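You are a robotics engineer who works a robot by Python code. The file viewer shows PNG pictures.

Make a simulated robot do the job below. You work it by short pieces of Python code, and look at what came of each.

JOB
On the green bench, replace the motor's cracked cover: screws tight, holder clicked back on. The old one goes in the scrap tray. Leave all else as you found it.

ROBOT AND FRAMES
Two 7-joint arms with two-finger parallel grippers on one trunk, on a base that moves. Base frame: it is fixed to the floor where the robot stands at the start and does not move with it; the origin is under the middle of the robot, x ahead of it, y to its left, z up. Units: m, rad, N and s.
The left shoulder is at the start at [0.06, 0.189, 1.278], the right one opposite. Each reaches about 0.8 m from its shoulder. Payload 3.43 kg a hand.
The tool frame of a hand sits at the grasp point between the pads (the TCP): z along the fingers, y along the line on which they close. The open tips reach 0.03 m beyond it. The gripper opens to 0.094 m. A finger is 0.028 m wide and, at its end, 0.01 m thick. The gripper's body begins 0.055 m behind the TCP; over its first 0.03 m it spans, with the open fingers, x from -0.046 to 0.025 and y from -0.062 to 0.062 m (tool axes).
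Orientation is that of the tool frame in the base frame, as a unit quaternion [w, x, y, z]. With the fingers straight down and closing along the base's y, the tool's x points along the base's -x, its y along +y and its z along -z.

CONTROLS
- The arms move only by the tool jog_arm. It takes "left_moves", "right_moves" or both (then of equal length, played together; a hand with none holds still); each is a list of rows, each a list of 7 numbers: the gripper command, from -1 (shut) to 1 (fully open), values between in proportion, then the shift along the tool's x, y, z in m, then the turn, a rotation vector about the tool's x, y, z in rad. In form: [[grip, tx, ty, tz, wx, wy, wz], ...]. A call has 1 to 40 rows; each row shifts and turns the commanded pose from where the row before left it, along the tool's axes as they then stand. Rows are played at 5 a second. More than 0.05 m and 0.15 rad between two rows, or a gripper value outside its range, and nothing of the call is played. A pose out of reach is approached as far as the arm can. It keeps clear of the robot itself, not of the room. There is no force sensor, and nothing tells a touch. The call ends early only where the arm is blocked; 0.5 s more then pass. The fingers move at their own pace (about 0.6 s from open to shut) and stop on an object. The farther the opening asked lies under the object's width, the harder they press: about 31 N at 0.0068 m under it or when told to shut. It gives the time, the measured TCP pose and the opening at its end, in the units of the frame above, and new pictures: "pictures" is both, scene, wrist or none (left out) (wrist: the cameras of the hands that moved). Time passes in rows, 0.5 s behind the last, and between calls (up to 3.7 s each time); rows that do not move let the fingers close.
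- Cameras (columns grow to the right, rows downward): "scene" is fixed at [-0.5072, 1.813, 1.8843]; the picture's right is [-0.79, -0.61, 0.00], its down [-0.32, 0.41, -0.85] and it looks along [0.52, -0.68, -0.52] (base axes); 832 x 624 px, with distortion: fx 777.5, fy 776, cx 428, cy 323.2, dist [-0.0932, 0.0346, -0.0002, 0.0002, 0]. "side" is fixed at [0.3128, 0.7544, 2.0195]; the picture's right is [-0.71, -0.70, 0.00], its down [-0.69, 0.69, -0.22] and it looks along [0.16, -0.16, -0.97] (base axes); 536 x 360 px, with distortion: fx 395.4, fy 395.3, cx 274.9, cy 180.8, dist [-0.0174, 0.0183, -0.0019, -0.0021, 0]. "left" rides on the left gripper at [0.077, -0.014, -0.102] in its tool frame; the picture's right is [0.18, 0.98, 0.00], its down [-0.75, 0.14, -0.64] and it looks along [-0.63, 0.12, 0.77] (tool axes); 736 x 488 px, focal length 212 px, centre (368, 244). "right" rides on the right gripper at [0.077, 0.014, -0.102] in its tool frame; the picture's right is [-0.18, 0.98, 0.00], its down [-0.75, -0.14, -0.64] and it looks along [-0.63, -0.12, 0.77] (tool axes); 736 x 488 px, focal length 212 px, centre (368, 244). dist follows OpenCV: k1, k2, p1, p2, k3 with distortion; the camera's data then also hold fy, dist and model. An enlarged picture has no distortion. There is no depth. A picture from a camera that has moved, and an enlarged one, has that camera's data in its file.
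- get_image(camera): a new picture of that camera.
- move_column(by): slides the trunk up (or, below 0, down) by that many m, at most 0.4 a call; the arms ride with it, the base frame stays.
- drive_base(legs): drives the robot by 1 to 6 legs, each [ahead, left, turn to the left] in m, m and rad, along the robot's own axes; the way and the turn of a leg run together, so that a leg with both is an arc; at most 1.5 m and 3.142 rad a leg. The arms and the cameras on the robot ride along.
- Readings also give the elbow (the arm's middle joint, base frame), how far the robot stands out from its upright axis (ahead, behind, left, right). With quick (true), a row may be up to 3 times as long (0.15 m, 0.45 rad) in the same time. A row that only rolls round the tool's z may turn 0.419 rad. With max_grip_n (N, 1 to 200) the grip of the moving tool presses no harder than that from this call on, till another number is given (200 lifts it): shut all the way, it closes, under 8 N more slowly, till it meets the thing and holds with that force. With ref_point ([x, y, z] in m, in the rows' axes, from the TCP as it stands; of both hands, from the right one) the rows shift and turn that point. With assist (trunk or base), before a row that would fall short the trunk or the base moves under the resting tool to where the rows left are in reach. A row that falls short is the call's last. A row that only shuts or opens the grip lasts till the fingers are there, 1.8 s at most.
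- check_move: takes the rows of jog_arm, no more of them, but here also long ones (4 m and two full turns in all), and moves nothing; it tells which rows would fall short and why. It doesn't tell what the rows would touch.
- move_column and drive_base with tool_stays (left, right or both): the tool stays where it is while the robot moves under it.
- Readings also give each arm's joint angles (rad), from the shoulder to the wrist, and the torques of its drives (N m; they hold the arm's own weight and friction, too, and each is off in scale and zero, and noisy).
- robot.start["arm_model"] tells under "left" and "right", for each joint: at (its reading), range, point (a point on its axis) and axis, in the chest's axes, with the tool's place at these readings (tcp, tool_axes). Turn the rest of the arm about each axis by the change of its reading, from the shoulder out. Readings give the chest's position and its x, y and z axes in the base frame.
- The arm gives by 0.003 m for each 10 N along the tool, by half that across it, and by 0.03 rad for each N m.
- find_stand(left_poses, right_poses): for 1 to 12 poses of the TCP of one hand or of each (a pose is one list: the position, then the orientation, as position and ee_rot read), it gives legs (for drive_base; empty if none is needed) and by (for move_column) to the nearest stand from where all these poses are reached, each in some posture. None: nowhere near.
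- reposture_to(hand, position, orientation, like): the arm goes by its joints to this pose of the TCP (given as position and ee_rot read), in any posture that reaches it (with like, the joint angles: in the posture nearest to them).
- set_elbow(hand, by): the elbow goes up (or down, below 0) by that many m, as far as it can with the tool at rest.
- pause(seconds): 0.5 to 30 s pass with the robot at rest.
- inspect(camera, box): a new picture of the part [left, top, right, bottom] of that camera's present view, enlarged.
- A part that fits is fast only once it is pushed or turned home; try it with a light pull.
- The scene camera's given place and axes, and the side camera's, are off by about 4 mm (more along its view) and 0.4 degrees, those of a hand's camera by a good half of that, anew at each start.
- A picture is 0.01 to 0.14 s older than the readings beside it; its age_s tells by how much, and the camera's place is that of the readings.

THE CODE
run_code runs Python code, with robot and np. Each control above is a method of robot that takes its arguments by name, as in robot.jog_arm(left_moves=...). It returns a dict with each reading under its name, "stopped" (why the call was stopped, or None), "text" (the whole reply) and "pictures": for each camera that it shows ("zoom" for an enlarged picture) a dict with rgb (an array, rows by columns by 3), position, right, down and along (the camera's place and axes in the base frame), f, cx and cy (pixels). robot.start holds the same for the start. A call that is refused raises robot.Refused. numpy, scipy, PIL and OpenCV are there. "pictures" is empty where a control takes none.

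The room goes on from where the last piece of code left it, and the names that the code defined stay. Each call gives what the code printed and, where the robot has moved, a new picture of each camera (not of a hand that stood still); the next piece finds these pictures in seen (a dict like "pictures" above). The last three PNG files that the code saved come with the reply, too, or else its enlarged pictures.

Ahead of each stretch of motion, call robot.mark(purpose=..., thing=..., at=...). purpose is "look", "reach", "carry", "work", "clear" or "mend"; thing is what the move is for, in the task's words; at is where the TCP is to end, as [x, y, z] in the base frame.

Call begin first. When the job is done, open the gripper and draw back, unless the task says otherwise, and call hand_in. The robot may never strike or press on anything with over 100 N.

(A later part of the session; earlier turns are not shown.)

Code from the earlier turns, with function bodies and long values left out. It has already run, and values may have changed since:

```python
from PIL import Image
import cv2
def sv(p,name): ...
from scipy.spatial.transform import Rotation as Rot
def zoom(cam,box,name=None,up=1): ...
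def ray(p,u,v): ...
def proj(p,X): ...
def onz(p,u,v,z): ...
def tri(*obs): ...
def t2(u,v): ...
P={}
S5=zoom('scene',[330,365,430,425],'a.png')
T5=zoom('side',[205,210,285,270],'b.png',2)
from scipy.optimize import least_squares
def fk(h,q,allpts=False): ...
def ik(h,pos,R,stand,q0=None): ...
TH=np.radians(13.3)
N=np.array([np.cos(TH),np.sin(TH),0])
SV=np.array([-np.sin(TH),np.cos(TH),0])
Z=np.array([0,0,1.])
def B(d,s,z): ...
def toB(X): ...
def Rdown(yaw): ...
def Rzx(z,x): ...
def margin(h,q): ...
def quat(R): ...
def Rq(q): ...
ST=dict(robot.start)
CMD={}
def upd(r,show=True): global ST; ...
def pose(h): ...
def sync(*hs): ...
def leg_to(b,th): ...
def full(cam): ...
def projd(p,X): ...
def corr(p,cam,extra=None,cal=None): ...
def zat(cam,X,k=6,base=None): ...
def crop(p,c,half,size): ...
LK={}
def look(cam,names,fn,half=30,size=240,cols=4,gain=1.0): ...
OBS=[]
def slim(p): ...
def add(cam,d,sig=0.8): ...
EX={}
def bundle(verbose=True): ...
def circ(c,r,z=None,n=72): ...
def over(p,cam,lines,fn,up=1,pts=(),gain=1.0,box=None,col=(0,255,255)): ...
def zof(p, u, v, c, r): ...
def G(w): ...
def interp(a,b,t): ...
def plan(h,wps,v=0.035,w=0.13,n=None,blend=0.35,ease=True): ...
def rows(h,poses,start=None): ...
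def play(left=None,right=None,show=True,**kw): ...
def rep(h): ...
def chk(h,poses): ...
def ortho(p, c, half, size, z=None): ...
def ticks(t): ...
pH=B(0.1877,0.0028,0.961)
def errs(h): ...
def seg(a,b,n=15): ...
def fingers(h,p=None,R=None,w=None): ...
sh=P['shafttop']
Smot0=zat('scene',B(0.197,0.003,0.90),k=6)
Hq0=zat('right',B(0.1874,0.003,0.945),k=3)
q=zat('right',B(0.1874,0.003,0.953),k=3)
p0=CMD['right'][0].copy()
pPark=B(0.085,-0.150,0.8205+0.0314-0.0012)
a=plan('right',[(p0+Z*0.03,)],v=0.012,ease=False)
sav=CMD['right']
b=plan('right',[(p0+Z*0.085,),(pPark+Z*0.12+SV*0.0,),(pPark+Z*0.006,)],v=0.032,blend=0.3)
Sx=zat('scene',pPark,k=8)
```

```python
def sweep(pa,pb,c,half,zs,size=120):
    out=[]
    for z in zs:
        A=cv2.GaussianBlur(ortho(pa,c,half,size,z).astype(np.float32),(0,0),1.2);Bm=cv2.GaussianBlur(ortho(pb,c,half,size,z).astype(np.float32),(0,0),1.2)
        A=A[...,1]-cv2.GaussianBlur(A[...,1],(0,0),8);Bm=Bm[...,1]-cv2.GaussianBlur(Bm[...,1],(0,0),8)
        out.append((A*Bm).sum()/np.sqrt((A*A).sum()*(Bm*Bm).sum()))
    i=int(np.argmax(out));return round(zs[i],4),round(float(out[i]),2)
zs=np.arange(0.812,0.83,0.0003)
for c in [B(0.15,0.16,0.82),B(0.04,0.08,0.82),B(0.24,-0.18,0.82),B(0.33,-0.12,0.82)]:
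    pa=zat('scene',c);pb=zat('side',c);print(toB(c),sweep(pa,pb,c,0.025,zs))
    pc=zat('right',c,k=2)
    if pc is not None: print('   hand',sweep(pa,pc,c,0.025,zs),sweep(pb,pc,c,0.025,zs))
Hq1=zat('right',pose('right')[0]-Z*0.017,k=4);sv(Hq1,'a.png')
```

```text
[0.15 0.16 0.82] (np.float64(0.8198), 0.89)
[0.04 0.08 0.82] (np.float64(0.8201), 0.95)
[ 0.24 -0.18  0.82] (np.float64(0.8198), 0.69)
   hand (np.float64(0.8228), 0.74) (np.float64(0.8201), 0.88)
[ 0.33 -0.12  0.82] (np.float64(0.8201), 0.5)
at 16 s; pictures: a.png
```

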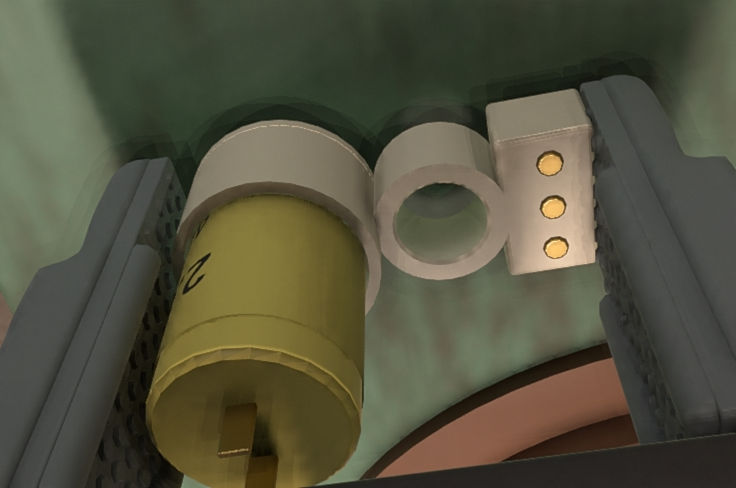

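```python
play(right=plan('right',[(CMD['right'][0]-Z*0.0068,)],n=3))
PARK=[CMD['right'][0].copy(),CMD['right'][1].copy()];PARKm=pose('right')
robot.mark(purpose='clear',thing='holder',at=list(PARK[0]+Z*0.08))
play(right=plan('right',[(None,None,G(0.086))],n=1))
Hq2=zat('right',pose('right')[0]-Z*0.017,k=4);sv(Hq2,'a.png')
def stand():
    c=ST['chest position'];return (c[0],c[1],ST['robot x, y, heading'][2],c[2])
def hubpose(c,az,tilt,zc,fwd=0.002):
    # hand comes from azimuth az (bench frame), tilt from upright; low finger corner at height zc, fwd past the axis
    u=N*np.cos(az)+SV*np.sin(az);z=-u*np.sin(tilt)-Z*np.cos(tilt);R=Rzx(z,Z-u*0.001 if tilt>0.01 else -u)
    corner=np.array([c[0],c[1],zc])-u*fwd
    return corner-R@np.array([-0.014,0,0.03]),R
for az,tl in [(-116,60),(-116,52),(-116,45)]:
    p,R=hubpose(P['shafttop'],np.radians(az),np.radians(tl),0.8845)
    print(az,tl,toB(p),'cam',toB(p+R@[0.077,0.014,-0.102]))
    for q0 in ([-0.2,1.1,0.5,1.3,1.2,0.6,0.7],[-0.2,1.1,0.5,1.3,-1.2,-0.6,2.9],[-0.2,1.1,0.5,1.3,-1.2,-0.6,-2.9]):
        print('   ',*ik('right',p,R,stand(),q0),*ik('right',p+Z*0.12,R,stand(),q0))
```

```text
t 16.4 right B [ 0.0838 -0.151   0.8507] err(mm) [-1.2 -1.   0.8] rot [-1.  1.  3.] w 0.0682 q [-0.18  1.18  0.55  1.5   0.01 -0.09  1.69] tq [-0.18, -10.83, -4.71, -1.27, -0.01, 0.01, 0.19]
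t 17.0 right B [ 0.0837 -0.1506  0.8512] err(mm) [-1.3 -0.6  1.3] rot [1. 3. 6.] w 0.086 q [-0.19  1.18  0.55  1.51  0.02 -0.09  1.69] tq [-0.22, -10.45, -4.85, -1.35, 0.06, 0.05, 0.16]
-116 60 [ 0.1891 -0.0118  0.9116] cam [ 0.1798 -0.0627  1.0293]
    [-0.1113  1.1289  1.0687  0.7698  2.0368  0.9599  0.1795] 6.753119892620328e-06 [-0.1117  0.6784  1.0352  1.2539  2.0373  0.9599  0.1794] 5.607396397448996e-06
    [-0.1193  1.6976 -0.2134  1.7633 -0.9225 -1.1098  3.002 ] 0.008312205606779748 [-0.1206  1.331  -0.2137  2.1167 -0.9181 -1.1103  3.002 ] 0.011104940451766104
    [-0.1112  1.1594  0.9738  0.8714 -1.0822 -0.9771 -3.002 ] 4.8977106136969954e-06 [-0.1116  0.7334  0.9251  1.346  -1.0818 -0.9771 -3.002 ] 4.005601566534657e-06
-116 52 [ 0.1908 -0.0082  0.914 ] cam [ 0.1889 -0.044   1.0375]
    [-0.1605  1.1419  0.7886  1.1051  2.1091  0.8486  0.1152] 3.893244726243982e-06 [-0.1609  0.7035  0.8277  1.4355  2.0547  0.8148  0.1966] 4.101854235700431e-06
    [-0.1717  1.6192 -0.2136  1.8189 -0.8529 -0.9646  3.002 ] 0.010660058867459769 [-0.1767  1.2555 -0.2139  2.1495 -0.8411 -0.9561  3.002 ] 0.016872553831338802
    [-0.1603  1.1131  0.8586  1.0429 -1.0488 -0.8381 -3.002 ] 3.948814687808958e-06 [-0.1607  0.7947  0.6531  1.5667 -1.0484 -0.838  -3.0019] 1.4939665807019274e-06
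-116 45 [ 0.1924 -0.0049  0.9156] cam [ 0.1973 -0.0269  1.0422]
    [-0.2072  1.0691  0.8145  1.1018  2.0873  0.6972  0.1923] 4.38279067286661e-06 [-0.2076  0.6561  0.8137  1.4329  1.9962  0.6596  0.3097] 4.37993609023117e-06
    [-0.2232  1.56   -0.2137  1.8475 -0.7871 -0.8296  3.002 ] 0.013728214208029423 [-0.2322  1.1984 -0.2141  2.1597 -0.7697 -0.8107  3.002 ] 0.022118953399822776
    [-0.2071  1.1293  0.6752  1.2208 -1.0143 -0.7177 -3.002 ] 2.03926575312821e-06 [-0.2075  0.7742  0.5868  1.6013 -1.0784 -0.6861 -2.9175] 1.0291811697260078e-06
at 17 s; pictures: scene, right, side, a.png
```

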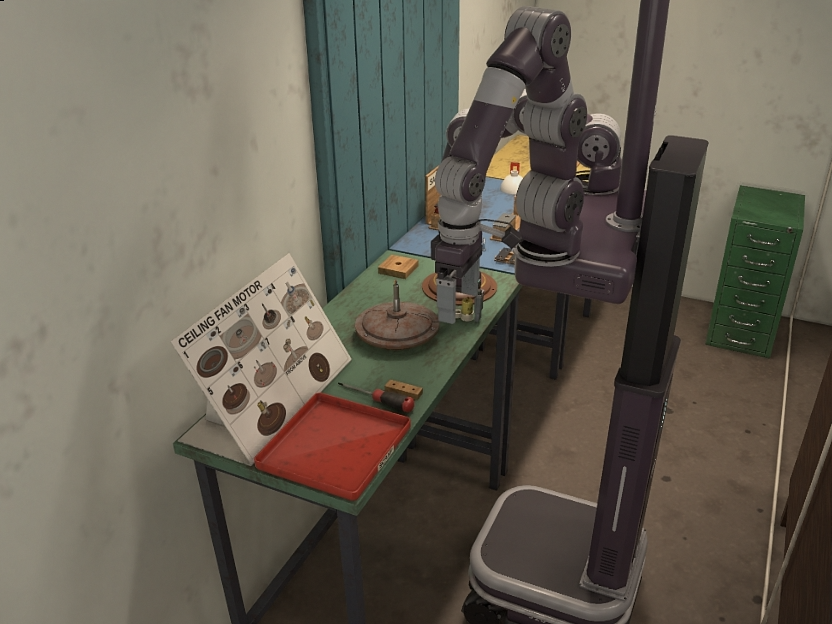

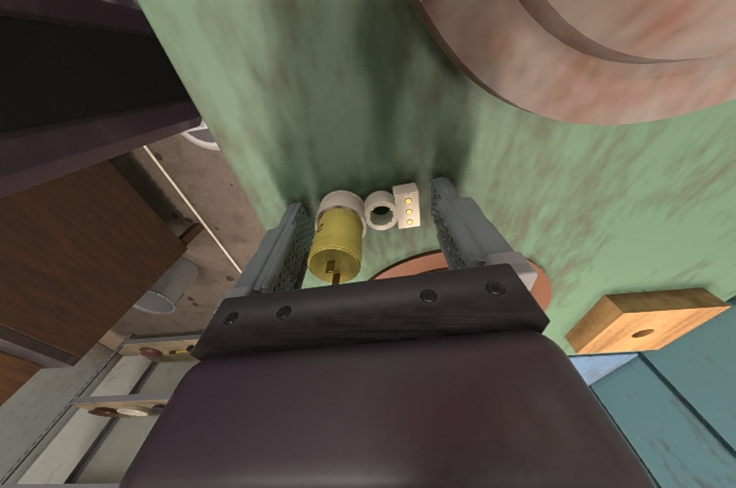

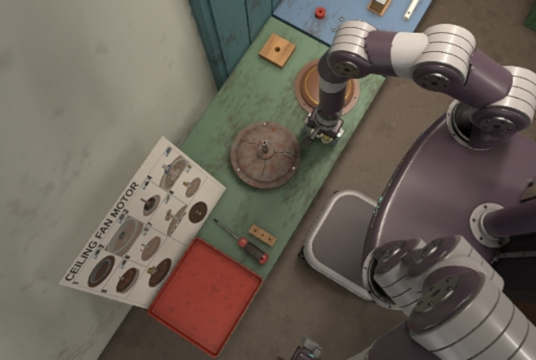

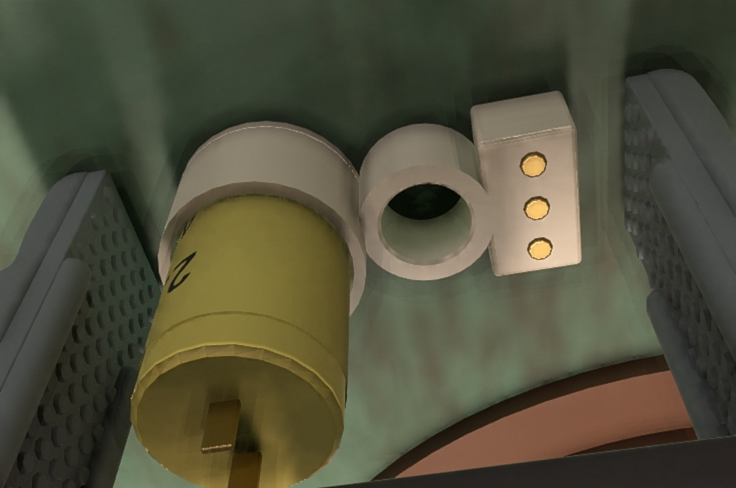

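```python
def uvec(az): return N*np.cos(az)+SV*np.sin(az)
az=np.radians(-116)
for tl,rr,zz in [(50,0.15,0.97),(45,0.15,0.97),(45,0.14,0.96)]:
    _,R=hubpose(sh,az,np.radians(tl),0.8845);p=np.array([sh[0],sh[1],zz])+uvec(az)*rr
    print(tl,toB(p),*ik('right',p,R,stand(),[-0.2,0.8,0.6,1.5,2,0.6,0.2]))
    sav=CMD['right'];pl=plan('right',[(sav[0]+Z*0.09,None,None),(B(0.15,-0.12,0.99),None,None),(p,R,G(0.066))],blend=0.3);chk('right',pl)
Sd=zat('scene',B(0.13,0.265,0.83),k=7);Td=zat('side',B(0.13,0.265,0.83),k=6)
Image.fromarray(ticks(ortho(Td,B(0.13,0.265,0.836),0.12,960))).save('a.png');sv(Sd,'b.png')
```

```text
50 [ 0.1313 -0.1315  0.97  ] [ 0.2245  0.8977  0.7866  1.5425  1.8659  0.8934 -0.107 ] 1.1366169410526884e-06
every row is in reach
45 [ 0.1313 -0.1315  0.97  ] [ 0.1842  0.8534  0.7826  1.5721  1.901   0.8037 -0.0895] 1.043452552134751e-06
every row is in reach
45 [ 0.1357 -0.1225  0.96  ] [ 0.1515  0.8923  0.7777  1.5364  1.9314  0.8052 -0.0864] 1.0356483636990028e-06
every row is in reach
at 17 s; pictures: scene, side, a.png, b.png
```

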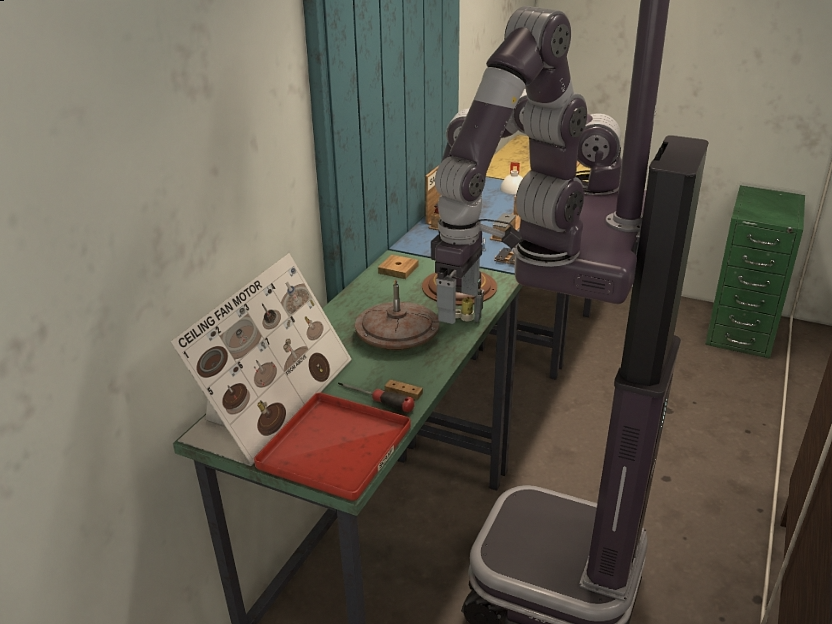

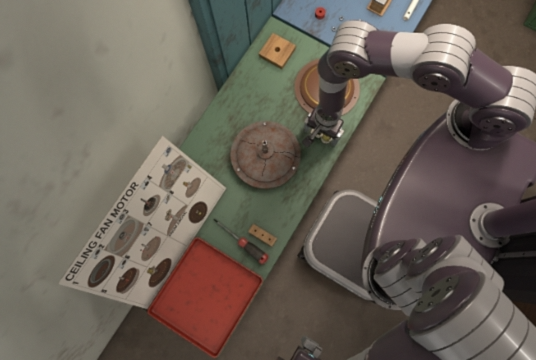

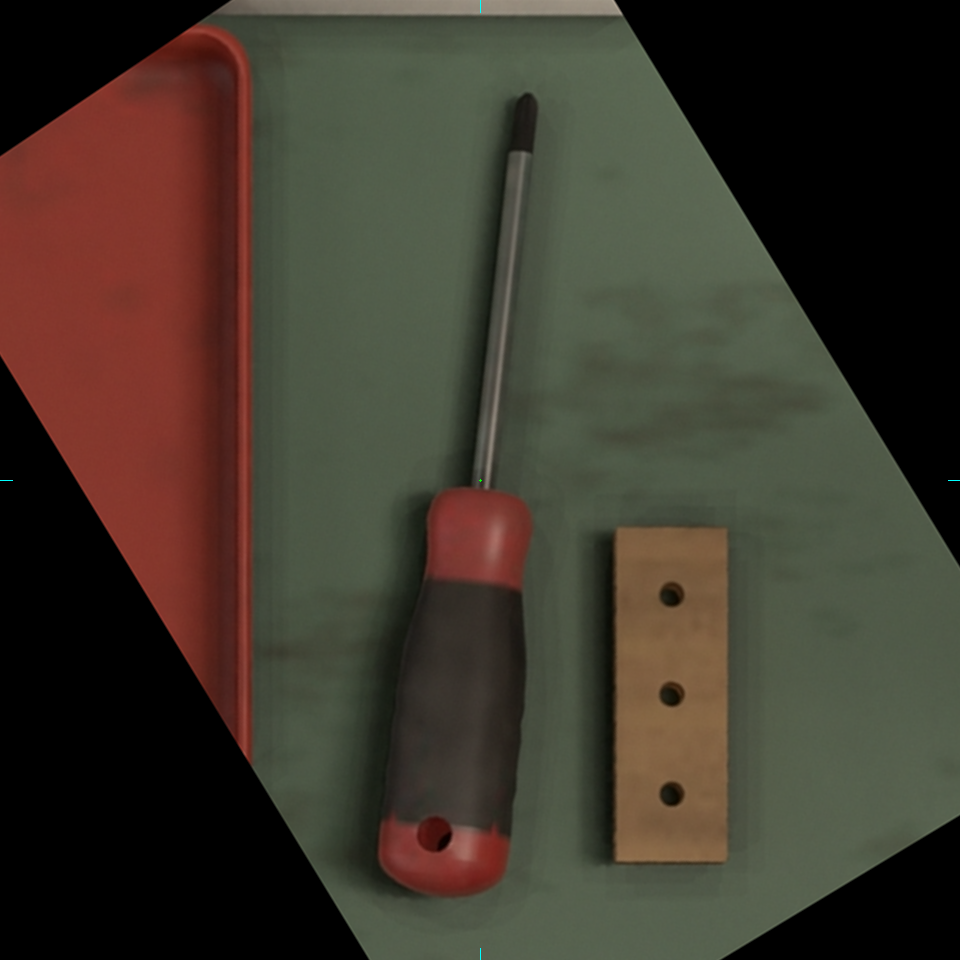

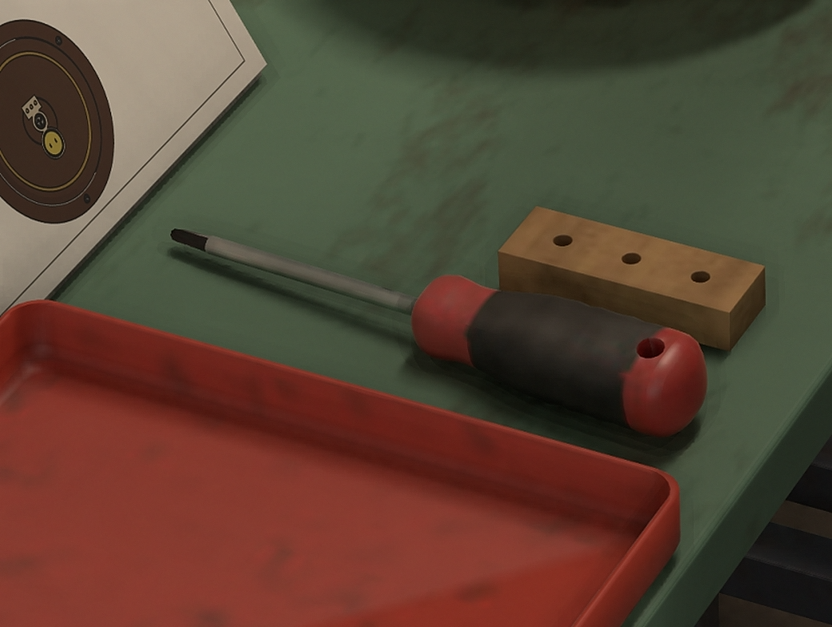

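```python
_,RW=hubpose(sh,az,np.radians(47),0.8845);pW=np.array([sh[0],sh[1],0.97])+uvec(az)*0.15
sav=CMD['right'];pl=plan('right',[(sav[0]+Z*0.11,None,None),(B(0.15,-0.125,0.99),None,None),(pW,RW,G(0.066))],blend=0.3)
print([np.round(toB(x[0]),3).tolist() for x in pl])
robot.mark(purpose='reach',thing='cracked cover: wait beside its hub',at=list(pW))
play(right=pl)
cS5=corr(S5,'scene');cT5=corr(T5,'side')
for k,a_,b_ in [('tip',(67,215),(165,109)),('tipb',(110,227),(210,145)),('neck',(355,301),(470,353))]:
    P[k],e=tri((cS5,*a_),(cT5,*t2(*b_)));print(k,toB(P[k]),e)
ax=P['tipb']-P['neck'];ax/=np.linalg.norm(ax);print(N@ax,SV@ax,ax[2])
def tube(p0,ax,prof):
    R=Rzx(ax,Z if abs(ax[2])<0.9 else N);a=np.linspace(0,2*np.pi,25)
    return [p0+ax*t+r*(np.outer(np.cos(a),R[:,0])+np.outer(np.sin(a),R[:,1])) for t,r in prof]
prof=[(0.085,0.003),(0.04,0.003),(0.0,0.003),(-0.01,0.013),(-0.055,0.016),(-0.09,0.016)]
over(Sd,'scene',tube(P['neck'],ax,prof),'a.png',up=1.7,box=[130,180,760,480],gain=1.4)
look('right',['screwA','screwB','screwC','shafttop','h1','h2','h3','hang'],'b.png',half=40)
```

```text
[[0.085, -0.15, 0.861], [0.085, -0.15, 0.883], [0.085, -0.15, 0.915], [0.087, -0.149, 0.947], [0.107, -0.142, 0.97], [0.134, -0.131, 0.983], [0.145, -0.127, 0.986], [0.145, -0.127, 0.985], [0.143, -0.127, 0.983], [0.141, -0.128, 0.98], [0.138, -0.129, 0.978], [0.136, -0.13, 0.975], [0.134, -0.131, 0.973], [0.132, -0.131, 0.971], [0.131, -0.132, 0.97]]
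t 20.6 right B [ 0.1309 -0.1324  0.9719] err(mm) [-0.5 -0.9  1.9] rot [3. 2. 3.] w 0.0663 q [0.21 0.52 1.44 1.01 1.65 0.8  0.23] tq [0.11, -8.17, -5.6, -2.54, 0.15, 0.67, 0.1]
tip [0.2286 0.253  0.8251] [0.0003, 0.0003]
tipb [0.2135 0.2548 0.8265] [0.0004, 0.0004]
neck [0.1291 0.2652 0.8332] [0.0017, 0.0017]
0.9893750961202177 -0.12256259378752052 -0.07820057404639268
at 21 s; pictures: scene, right, side, a.png, b.png
```

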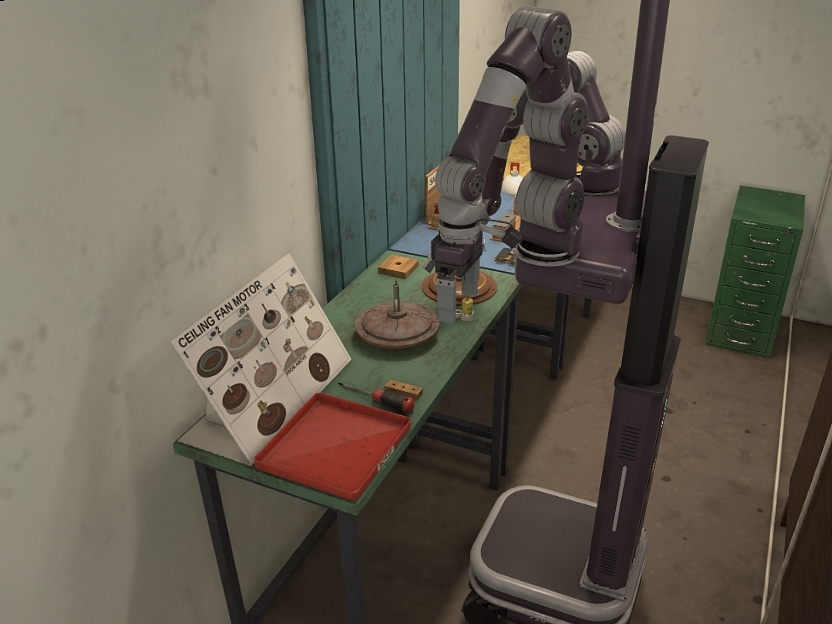

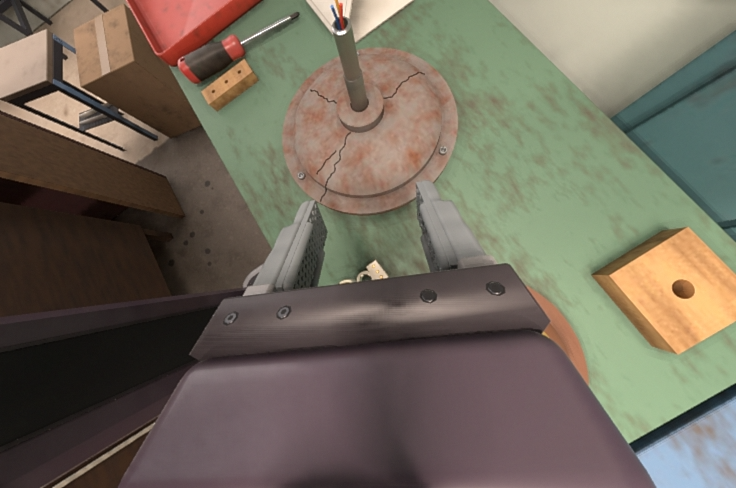

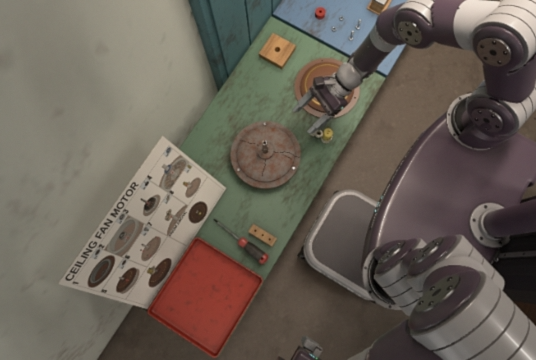

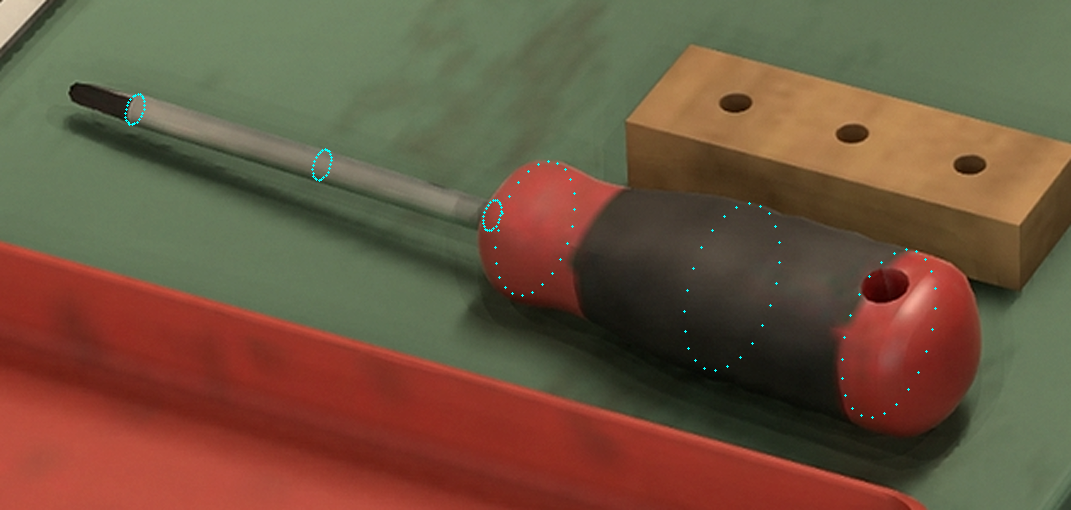

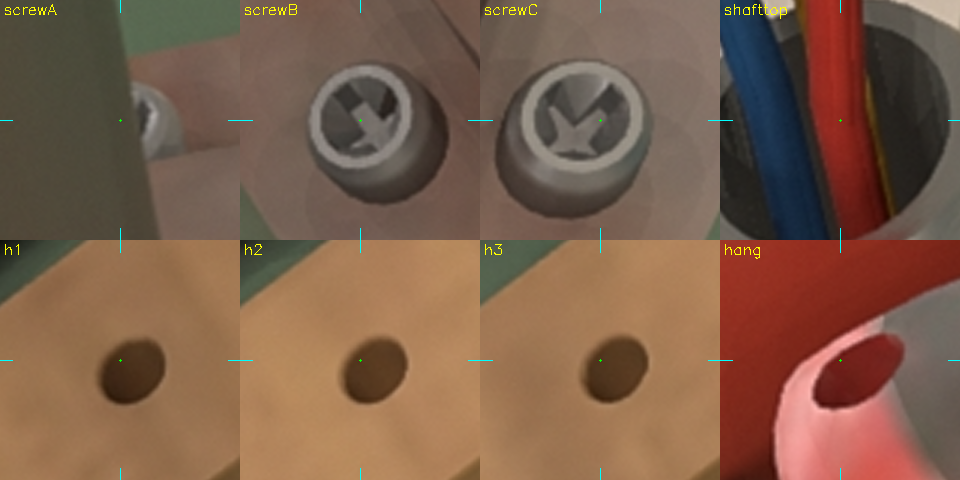

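```python
add('right',dict(h1=(132,371),h2=(374,370),h3=(615,369),hang=(858,371)),1.0)
for k in 'ABC': P[k]=P['screw'+k].copy()
LK[('right','B')]=LK[('right','screwB')];LK[('right','C')]=LK[('right','screwC')]
add('right',dict(B=(361,116),C=(581,116)),1.0)
look('side',['A','B','C','shafttop'],'a.png',half=20);look('scene',['A','B','C','shafttop'],'b.png',half=20)
Rsd=Rzx(ax,Z);psd=P['neck']-ax*0.077;print(toB(psd))
ppre=psd+Z*0.07-ax*0.025
q0=np.array(ST['left_joint angles'])
for p in (psd,ppre): 
    qs,e=ik('left',p,Rsd,stand(),[1.1,1.8,0.5,1.3,-1.2,-1.6,2.75]);print(qs,e)
def fkw(h,q):
    x,y,th,zc=stand();Rb=Rot.from_euler('z',th).as_matrix();p,R,pts=fk(h,q,True)
    return Rb@p+[x,y,zc],Rb@R,[Rb@a+[x,y,zc] for a in pts]
for t in np.linspace(0,1,11):
    p,R,pts=fkw('left',q0+(qs-q0)*t);print(round(t,1),toB(p),'z',np.round([N@R[:,2],SV@R[:,2],R[2,2]],2),'elbow',toB(pts[3]))
sync('left');chk('left',plan('left',[(B(-0.08,0.36,1.1),Rdown(TH+2.0),None),(B(-0.02,0.3,1.0),Rdown(TH+3.0),None),(ppre,Rsd,G(0.042))]))
```

```text
[0.0529 0.2747 0.8392]
[ 1.085   2.0043  0.4317  1.1058 -1.204  -1.637   2.7695] 7.497059894857925e-07
[ 1.2519  1.7117  0.5768  1.4104 -1.3615 -1.6078  2.5973] 6.779591725734176e-07
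0.0 [-0.1359  0.4178  1.2364] z [-0. -0. -1.] elbow [-0.1969  0.2353  1.6344]
0.1 [-0.1301  0.4719  1.1963] z [-0.02  0.12 -0.99] elbow [-0.1792  0.2882  1.6147]
0.2 [-0.1153  0.5151  1.1514] z [ 0.02  0.22 -0.98] elbow [-0.1631  0.3364  1.5849]
0.3 [-0.0924  0.543   1.1022] z [ 0.11  0.29 -0.95] elbow [-0.1492  0.3782  1.5462]
0.4 [-0.0637  0.5525  1.051 ] z [ 0.24  0.31 -0.92] elbow [-0.138   0.4121  1.5001]
0.5 [-0.0327  0.5417  1.0014] z [ 0.4   0.29 -0.87] elbow [-0.1297  0.4369  1.4483]
0.6 [-0.0034  0.5112  0.9579] z [ 0.57  0.22 -0.79] elbow [-0.1248  0.4519  1.3928]
0.7 [0.0201 0.4638 0.9247] z [ 0.73  0.12 -0.68] elbow [-0.1233  0.4566  1.3357]
0.8 [0.0345 0.4047 0.9053] z [ 0.86  0.01 -0.52] elbow [-0.1252  0.451   1.2791]
0.9 [0.0376 0.3405 0.9012] z [ 0.95 -0.08 -0.31] elbow [-0.1305  0.4354  1.2249]
1.0 [0.0282 0.2777 0.9112] z [ 0.99 -0.12 -0.08] elbow [-0.1388  0.4105  1.1753]
left hand would fall short: row 31, 32, 33, 34, 35 (row 31: joint 3, 6 at its end (1 is at the shoulder); short by 0.009 m and 0.122 rad; another posture of the arm reaches the last pose; with assist the robot looks for a place from which the rows are in reach)
at 21 s; pictures: scene, side, a.png, b.png
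```

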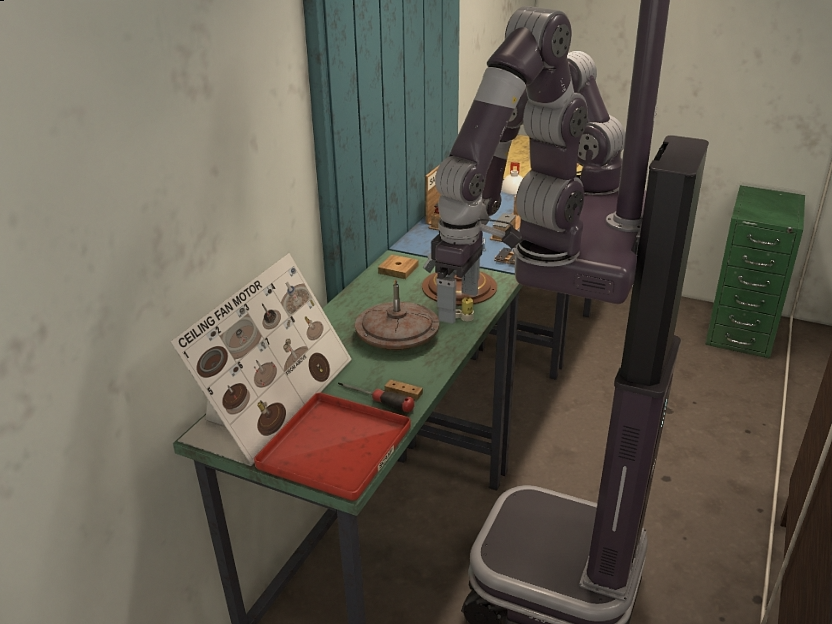

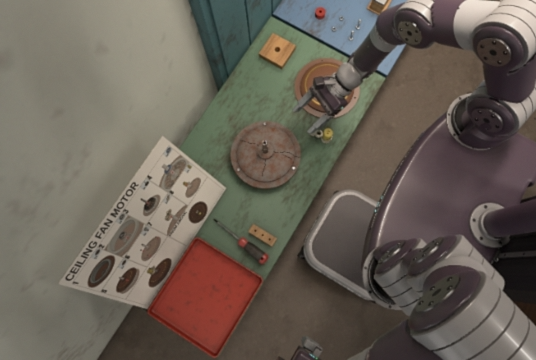

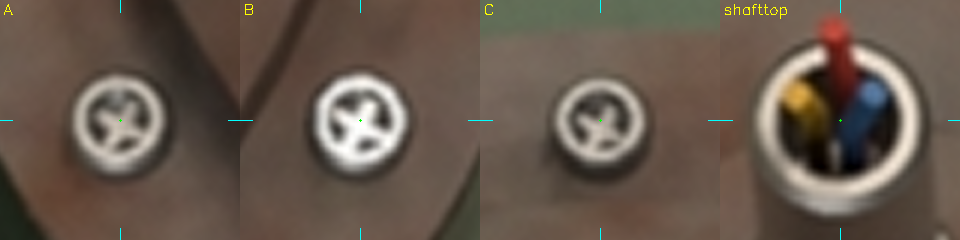

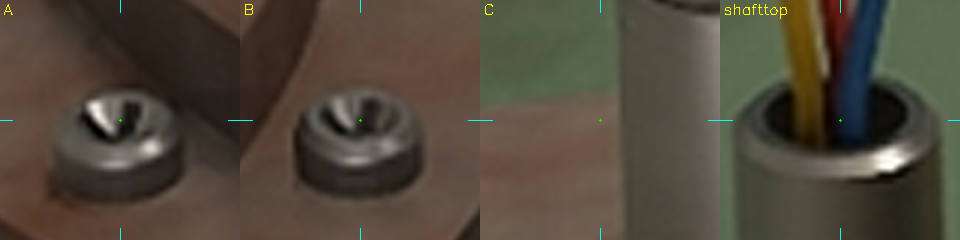

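```python
OBS[:]=[(o[0],o[1],o[2],{'B':'screwB','C':'screwC'}.get(o[3],o[3]),o[4],o[5]) for o in OBS]
ppre=psd+Z*0.08-ax*0.025
qs,e=ik('left',ppre,Rsd,stand(),[1.1,1.7,0.5,1.4,-1.2,-1.6,2.6])
robot.mark(purpose='reach',thing='screwdriver',at=list(psd))
r=upd(robot.reposture_to(hand='left',position=[float(x) for x in ppre],orientation=[float(x) for x in quat(Rsd)],like=[float(x) for x in qs]))
CMD['left']=[ppre.copy(),Rsd.copy(),1.0];rep('left');print(ST['chest position'])
look('left',['h1','h2','h3','hang','sb2','sb4','screwA','screwB'],'a.png',half=60)
```

```text
t 25.1 stopped None
left B [0.0293 0.2776 0.9215] w 0.0942 q [ 1.24  1.7   0.55  1.48 -1.36 -1.62  2.57]
right B [ 0.131  -0.1323  0.9718] w 0.0663 q [0.21 0.53 1.44 1.01 1.65 0.8  0.23]
t 25.1 left B [0.0293 0.2776 0.9215] err(mm) [ 1.1 -0.1  0.3] rot [ 2.  3. -6.] w 0.0942 q [ 1.24  1.7   0.55  1.48 -1.36 -1.62  2.57] tq [0.52, -7.15, -3.08, 1.67, -0.56, -1.46, 0.01]
[0.1238, 0.3976, 1.3296]
at 25 s; pictures: scene, left, side, a.png
```

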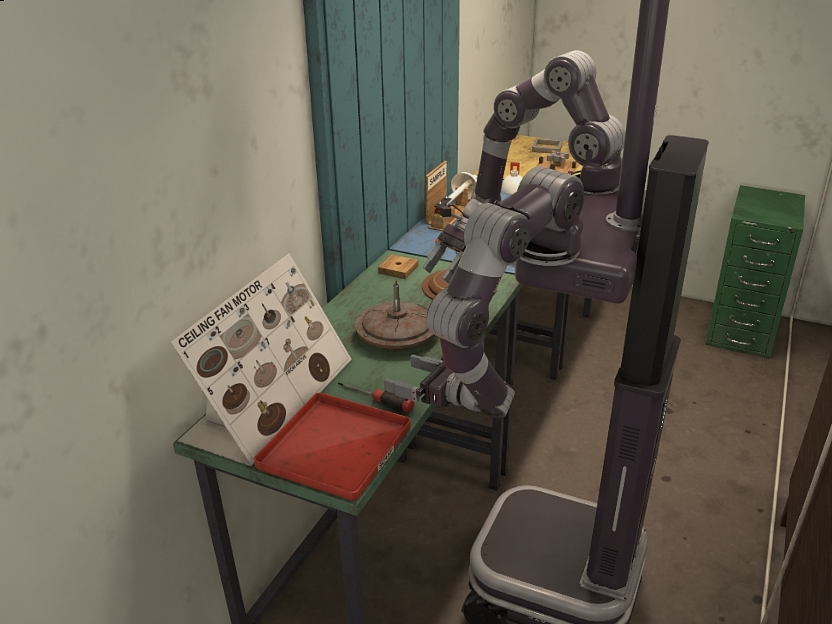

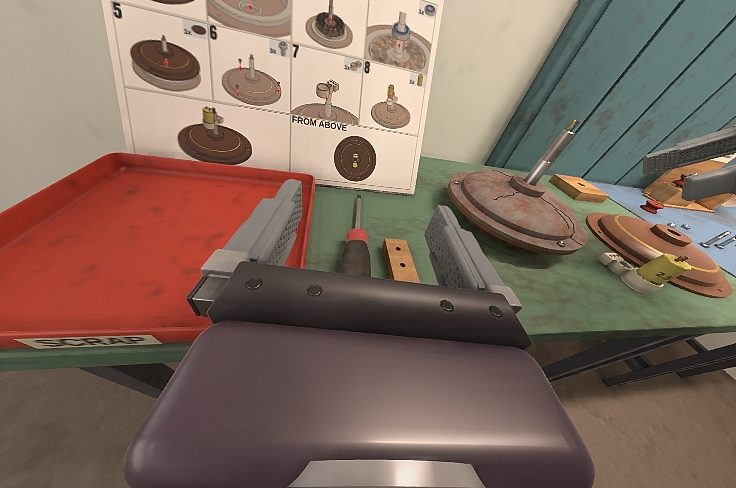

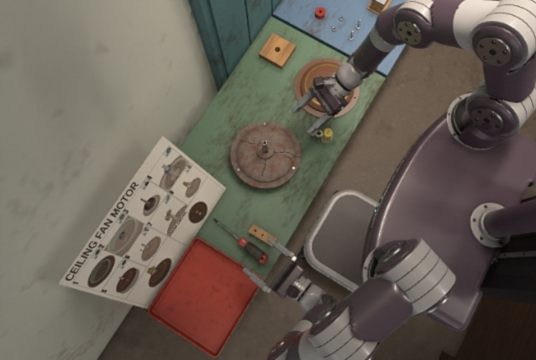

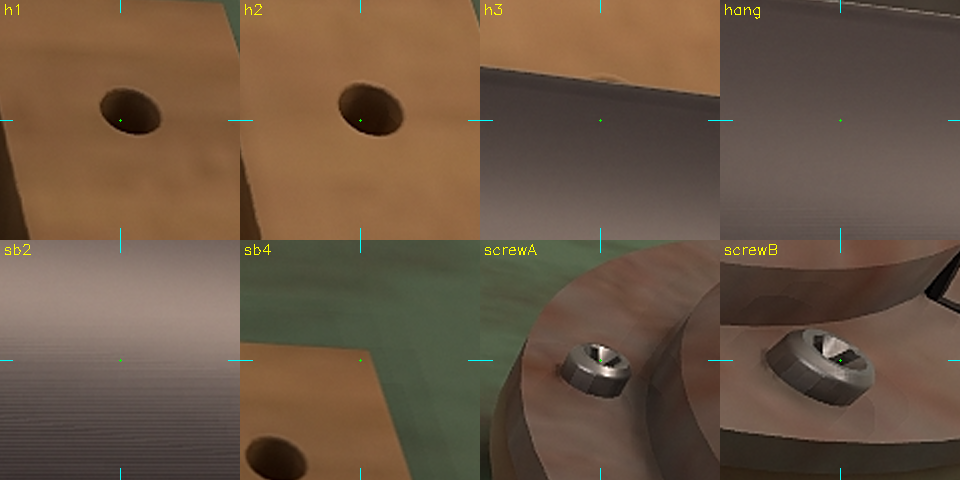

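```python
add('left',dict(h1=(130,111),h2=(371,109),sb4=(369,351),screwA=(600,356),screwB=(834,352)),1.2)
bundle()
q=zat('left',P['neck']+ax*0.02,k=4);over(q,'left',tube(P['neck'],ax,prof+[(0.1,0.001)]),'a.png',up=1.5)
zoom('left',[430,150,610,270],'b.png')
zoom('left',[200,40,440,200],'c.png')
```

```text
scene [ 0.0635 -1.2509 -3.4637  0.1073 -2.7098  3.4717]
side [-0.0589 -0.145   0.6618 -1.0277 -2.7021  2.3441]
left [-0.9719  0.1686 -3.8824  2.1884  1.5225 -0.6342]
right [-0.4572  0.0364  0.8688 -1.6241  0.0768  1.8755]
('left', 4.2) [ 0.2 -0.   0.1  0.5  0.1 -0.1]
('left', 25.1) [-0.3  0.  -0.2  0.   0.3 -0.1]
('right', 0) [ 0.3  0.3 -0.2 -1.1  1.9  1.2]
('right', 4.2) [-0.3 -0.3  0.8  0.1 -1.2 -0.2]
('right', 8.0) [-0.9  0.   0.2 -0.9 -0.1 -0.8]
('right', 9.9) [ 0.4 -0.3  0.2  0.7  0.3  0.5]
('right', 20.6) [ 0.2  0.3 -1.2  0.7 -0.6 -0.2]
blk [ 0.3554 -0.327   0.8421] [1.1 1.  1.3]
blkc [ 0.3107 -0.2823  0.8421] [1.  0.9 1.3]
h1 [0.1012 0.2169 0.8366] [0.7 0.5 0.9]
h2 [0.0762 0.2169 0.8366] [0.7 0.5 0.9]
h3 [0.0513 0.2169 0.8366] [0.7 0.5 0.9]
hang [0.0404 0.2763 0.8522] [0.7 0.5 0.9]
nh1 [ 0.1835 -0.211   0.8258] [0.8 0.8 1.2]
nh2 [ 0.0542 -0.3183  0.8259] [0.8 0.9 1.2]
nh3 [ 0.2115 -0.3765  0.8258] [1.  1.  1.2]
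nhub [ 0.1498 -0.302   0.8629] [0.9 0.9 1.3]
sb2 [0.0344 0.2309 0.8368] [0.7 0.5 0.9]
sb4 [0.1176 0.203  0.8366] [0.7 0.5 0.9]
screwA [0.2396 0.0903 0.8644] [0.7 0.5 0.9]
screwB [ 0.0996 -0.0018  0.8644] [0.6 0.5 0.9]
screwC [ 0.2494 -0.0771  0.8643] [0.7 0.5 0.9]
shafttop [0.1964 0.0036 0.9697] [0.7 0.5 0.9]
term1 [0.2137 0.0127 0.9462] [0.7 0.5 0.9]
term2 [0.2142 0.0048 0.9463] [0.7 0.5 0.9]
term3 [ 0.2146 -0.0032  0.9463] [0.7 0.5 0.9]
rms 0.3271955484662746 []
at 25 s; pictures: a.png, b.png, c.png
```

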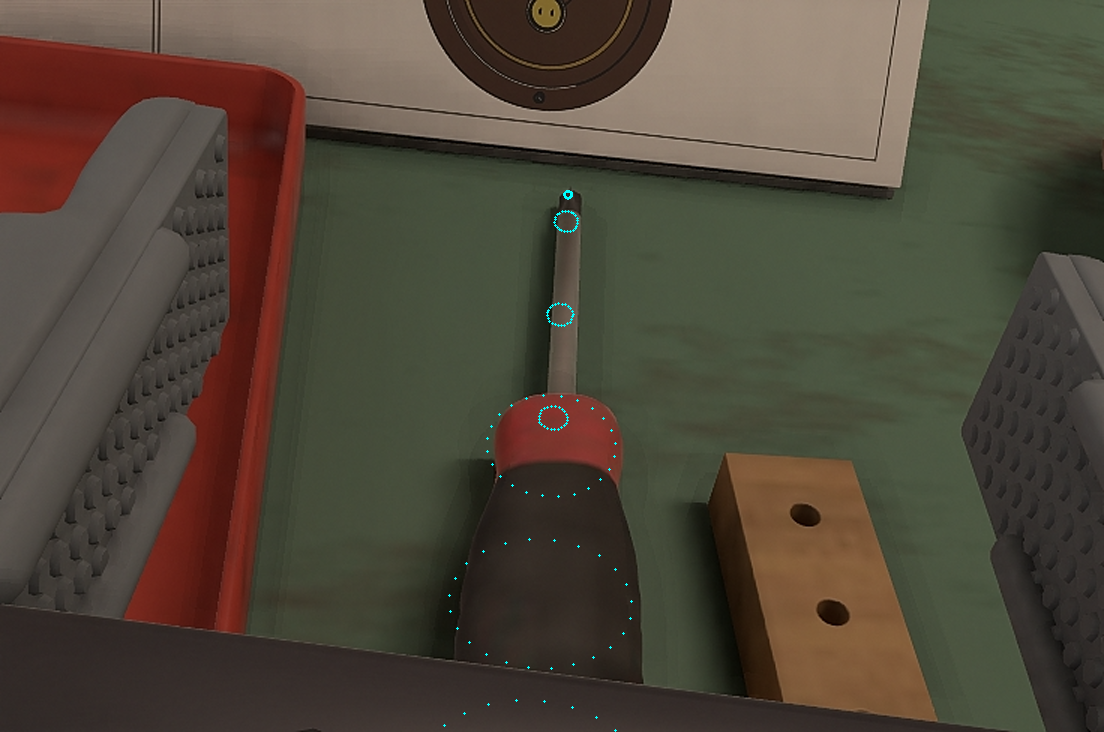

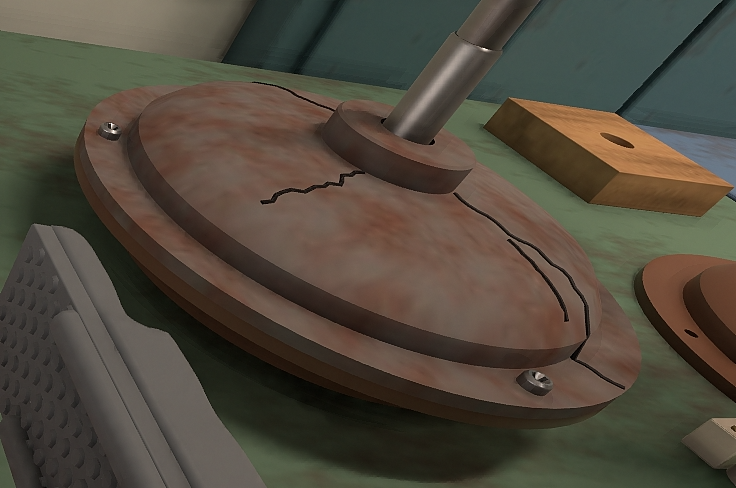

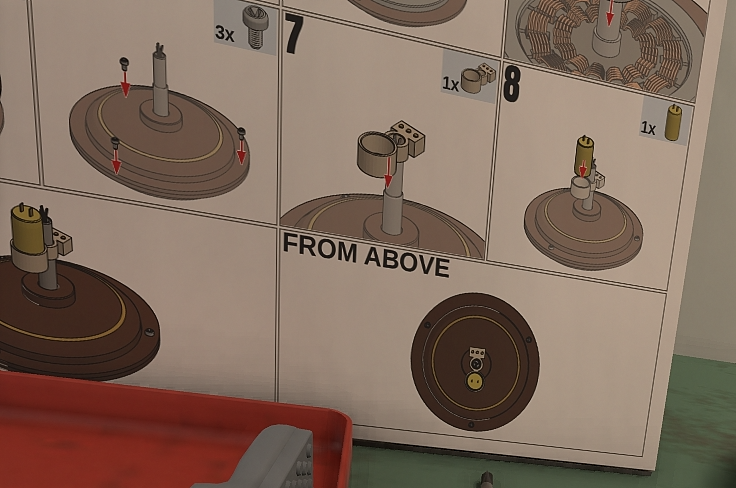

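```python
def fitline(obs,p0,d0):
    R=Rzx(d0,Z if abs(d0[2])<0.9 else N)
    rs=[ray(p,u,v) for p,u,v in obs]
    def L(x):
        d=d0+R[:,0]*x[2]+R[:,1]*x[3];return p0+R[:,0]*x[0]+R[:,1]*x[1],d/np.linalg.norm(d)
    def f(x):
        p,d=L(x);return [(o-p)@np.cross(d,r)/np.linalg.norm(np.cross(d,r)) for o,r in rs]
    s=least_squares(f,np.zeros(4),x_scale=0.001);print('res mm',np.round(s.fun*1000,2));return L(s.x)
cS5=corr(S5,'scene');cT5=corr(T5,'side');cq=corr(q,'left',EX[('left',ST['t'])])
def u15(u,v): return ((u+.5)/1.5-.5,(v+.5)/1.5-.5)
obs=[(cT5,*t2(*x)) for x in [(165,109),(210,145),(466,351),(639,480),(740,563)]]+[(cS5,*x) for x in [(67,215),(110,227),(345,298),(520,347.5)]]+[(cq,*u15(*x)) for x in [(569,208),(562,390),(559,440),(548.5,640)]]
pn,ax=fitline(obs,P['neck'],ax);print(toB(pn),N@ax,SV@ax,ax[2]);P['neck']=pn
Rsd=Rzx(ax,Z);psd=pn-ax*0.077;print(toB(psd),toB(psd+Rsd@[-0.014,0,0.03]),toB(psd+Rsd@[-0.046,0,-0.055]))
over(q,'left',tube(P['neck'],ax,prof+[(0.1,0.001)]),'a.png',up=1.5)
```

```text
res mm [-0.06  0.03  0.73 -0.76 -0.15  0.05 -0.13  0.3  -0.25 -0.23 -0.17  0.07  0.55]
[0.1289 0.2636 0.8327] 0.9916608256734477 -0.10876655017316057 -0.06912773964253018
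[0.0525 0.272  0.838 ] [0.0813 0.2689 0.8219] [-0.0052  0.2783  0.7959]
at 25 s; pictures: a.png
```

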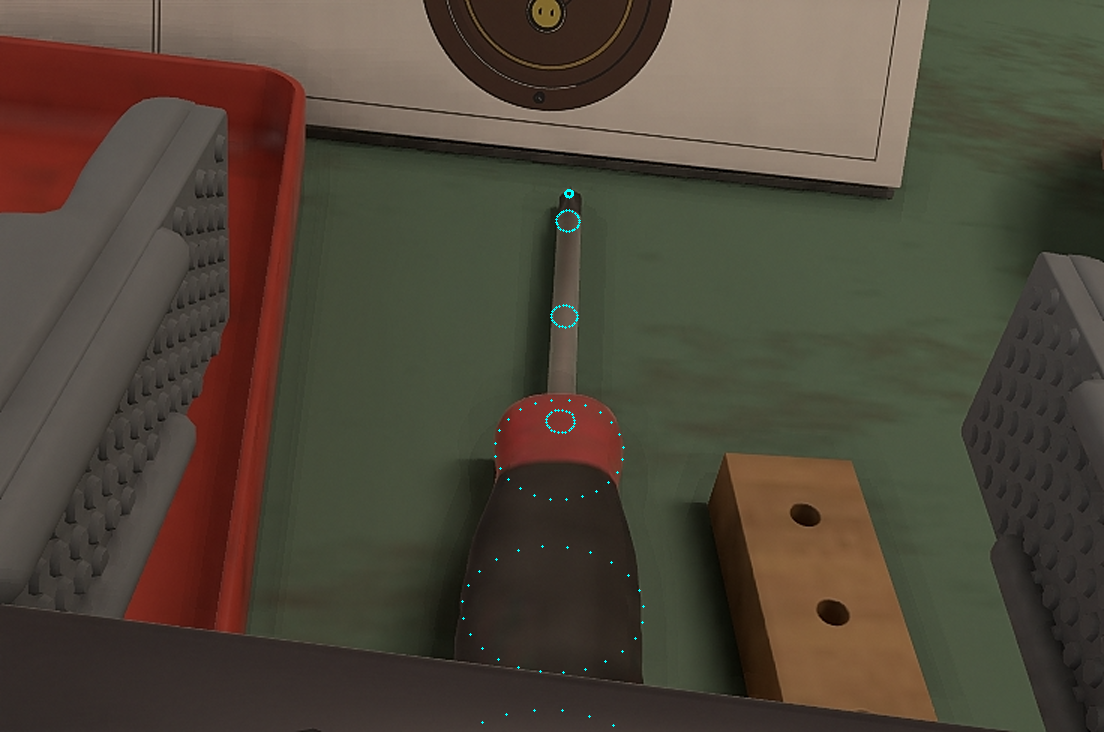

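```python
psd=psd+SV*0.0005
pl=plan('left',[(psd+Z*0.04-ax*0.003,Rsd,G(0.042)),(psd+Z*0.006,None,None)],v=0.016)
chk('left',pl);play(left=pl)
Sx=zat('scene',psd,k=7);over(Sx,'scene',fingers('left')+tube(P['neck'],ax,prof),'a.png',up=1.3,gain=1.5)
q=zat('left',P['neck']-ax*0.03,k=3.5);over(q,'left',fingers('left')+tube(P['neck'],ax,prof+[(0.1,0.001)]),'b.png',up=1.3)
Rx=zat('right',psd+ax*0.03,k=6);over(Rx,'right',fingers('left'),'c.png',up=1.3)
```

```text
every row is in reach
t 27.2 left B [0.0528 0.273  0.8445] err(mm) [0.3 0.5 0.5] rot [ 0. -4. -2.] w 0.0418 q [ 1.06  2.01  0.41  1.14 -1.18 -1.67  2.75] tq [0.37, -7.06, -2.63, 1.01, -0.28, -1.51, -0.08]
at 27 s; pictures: scene, left, side, a.png, b.png, c.png
```

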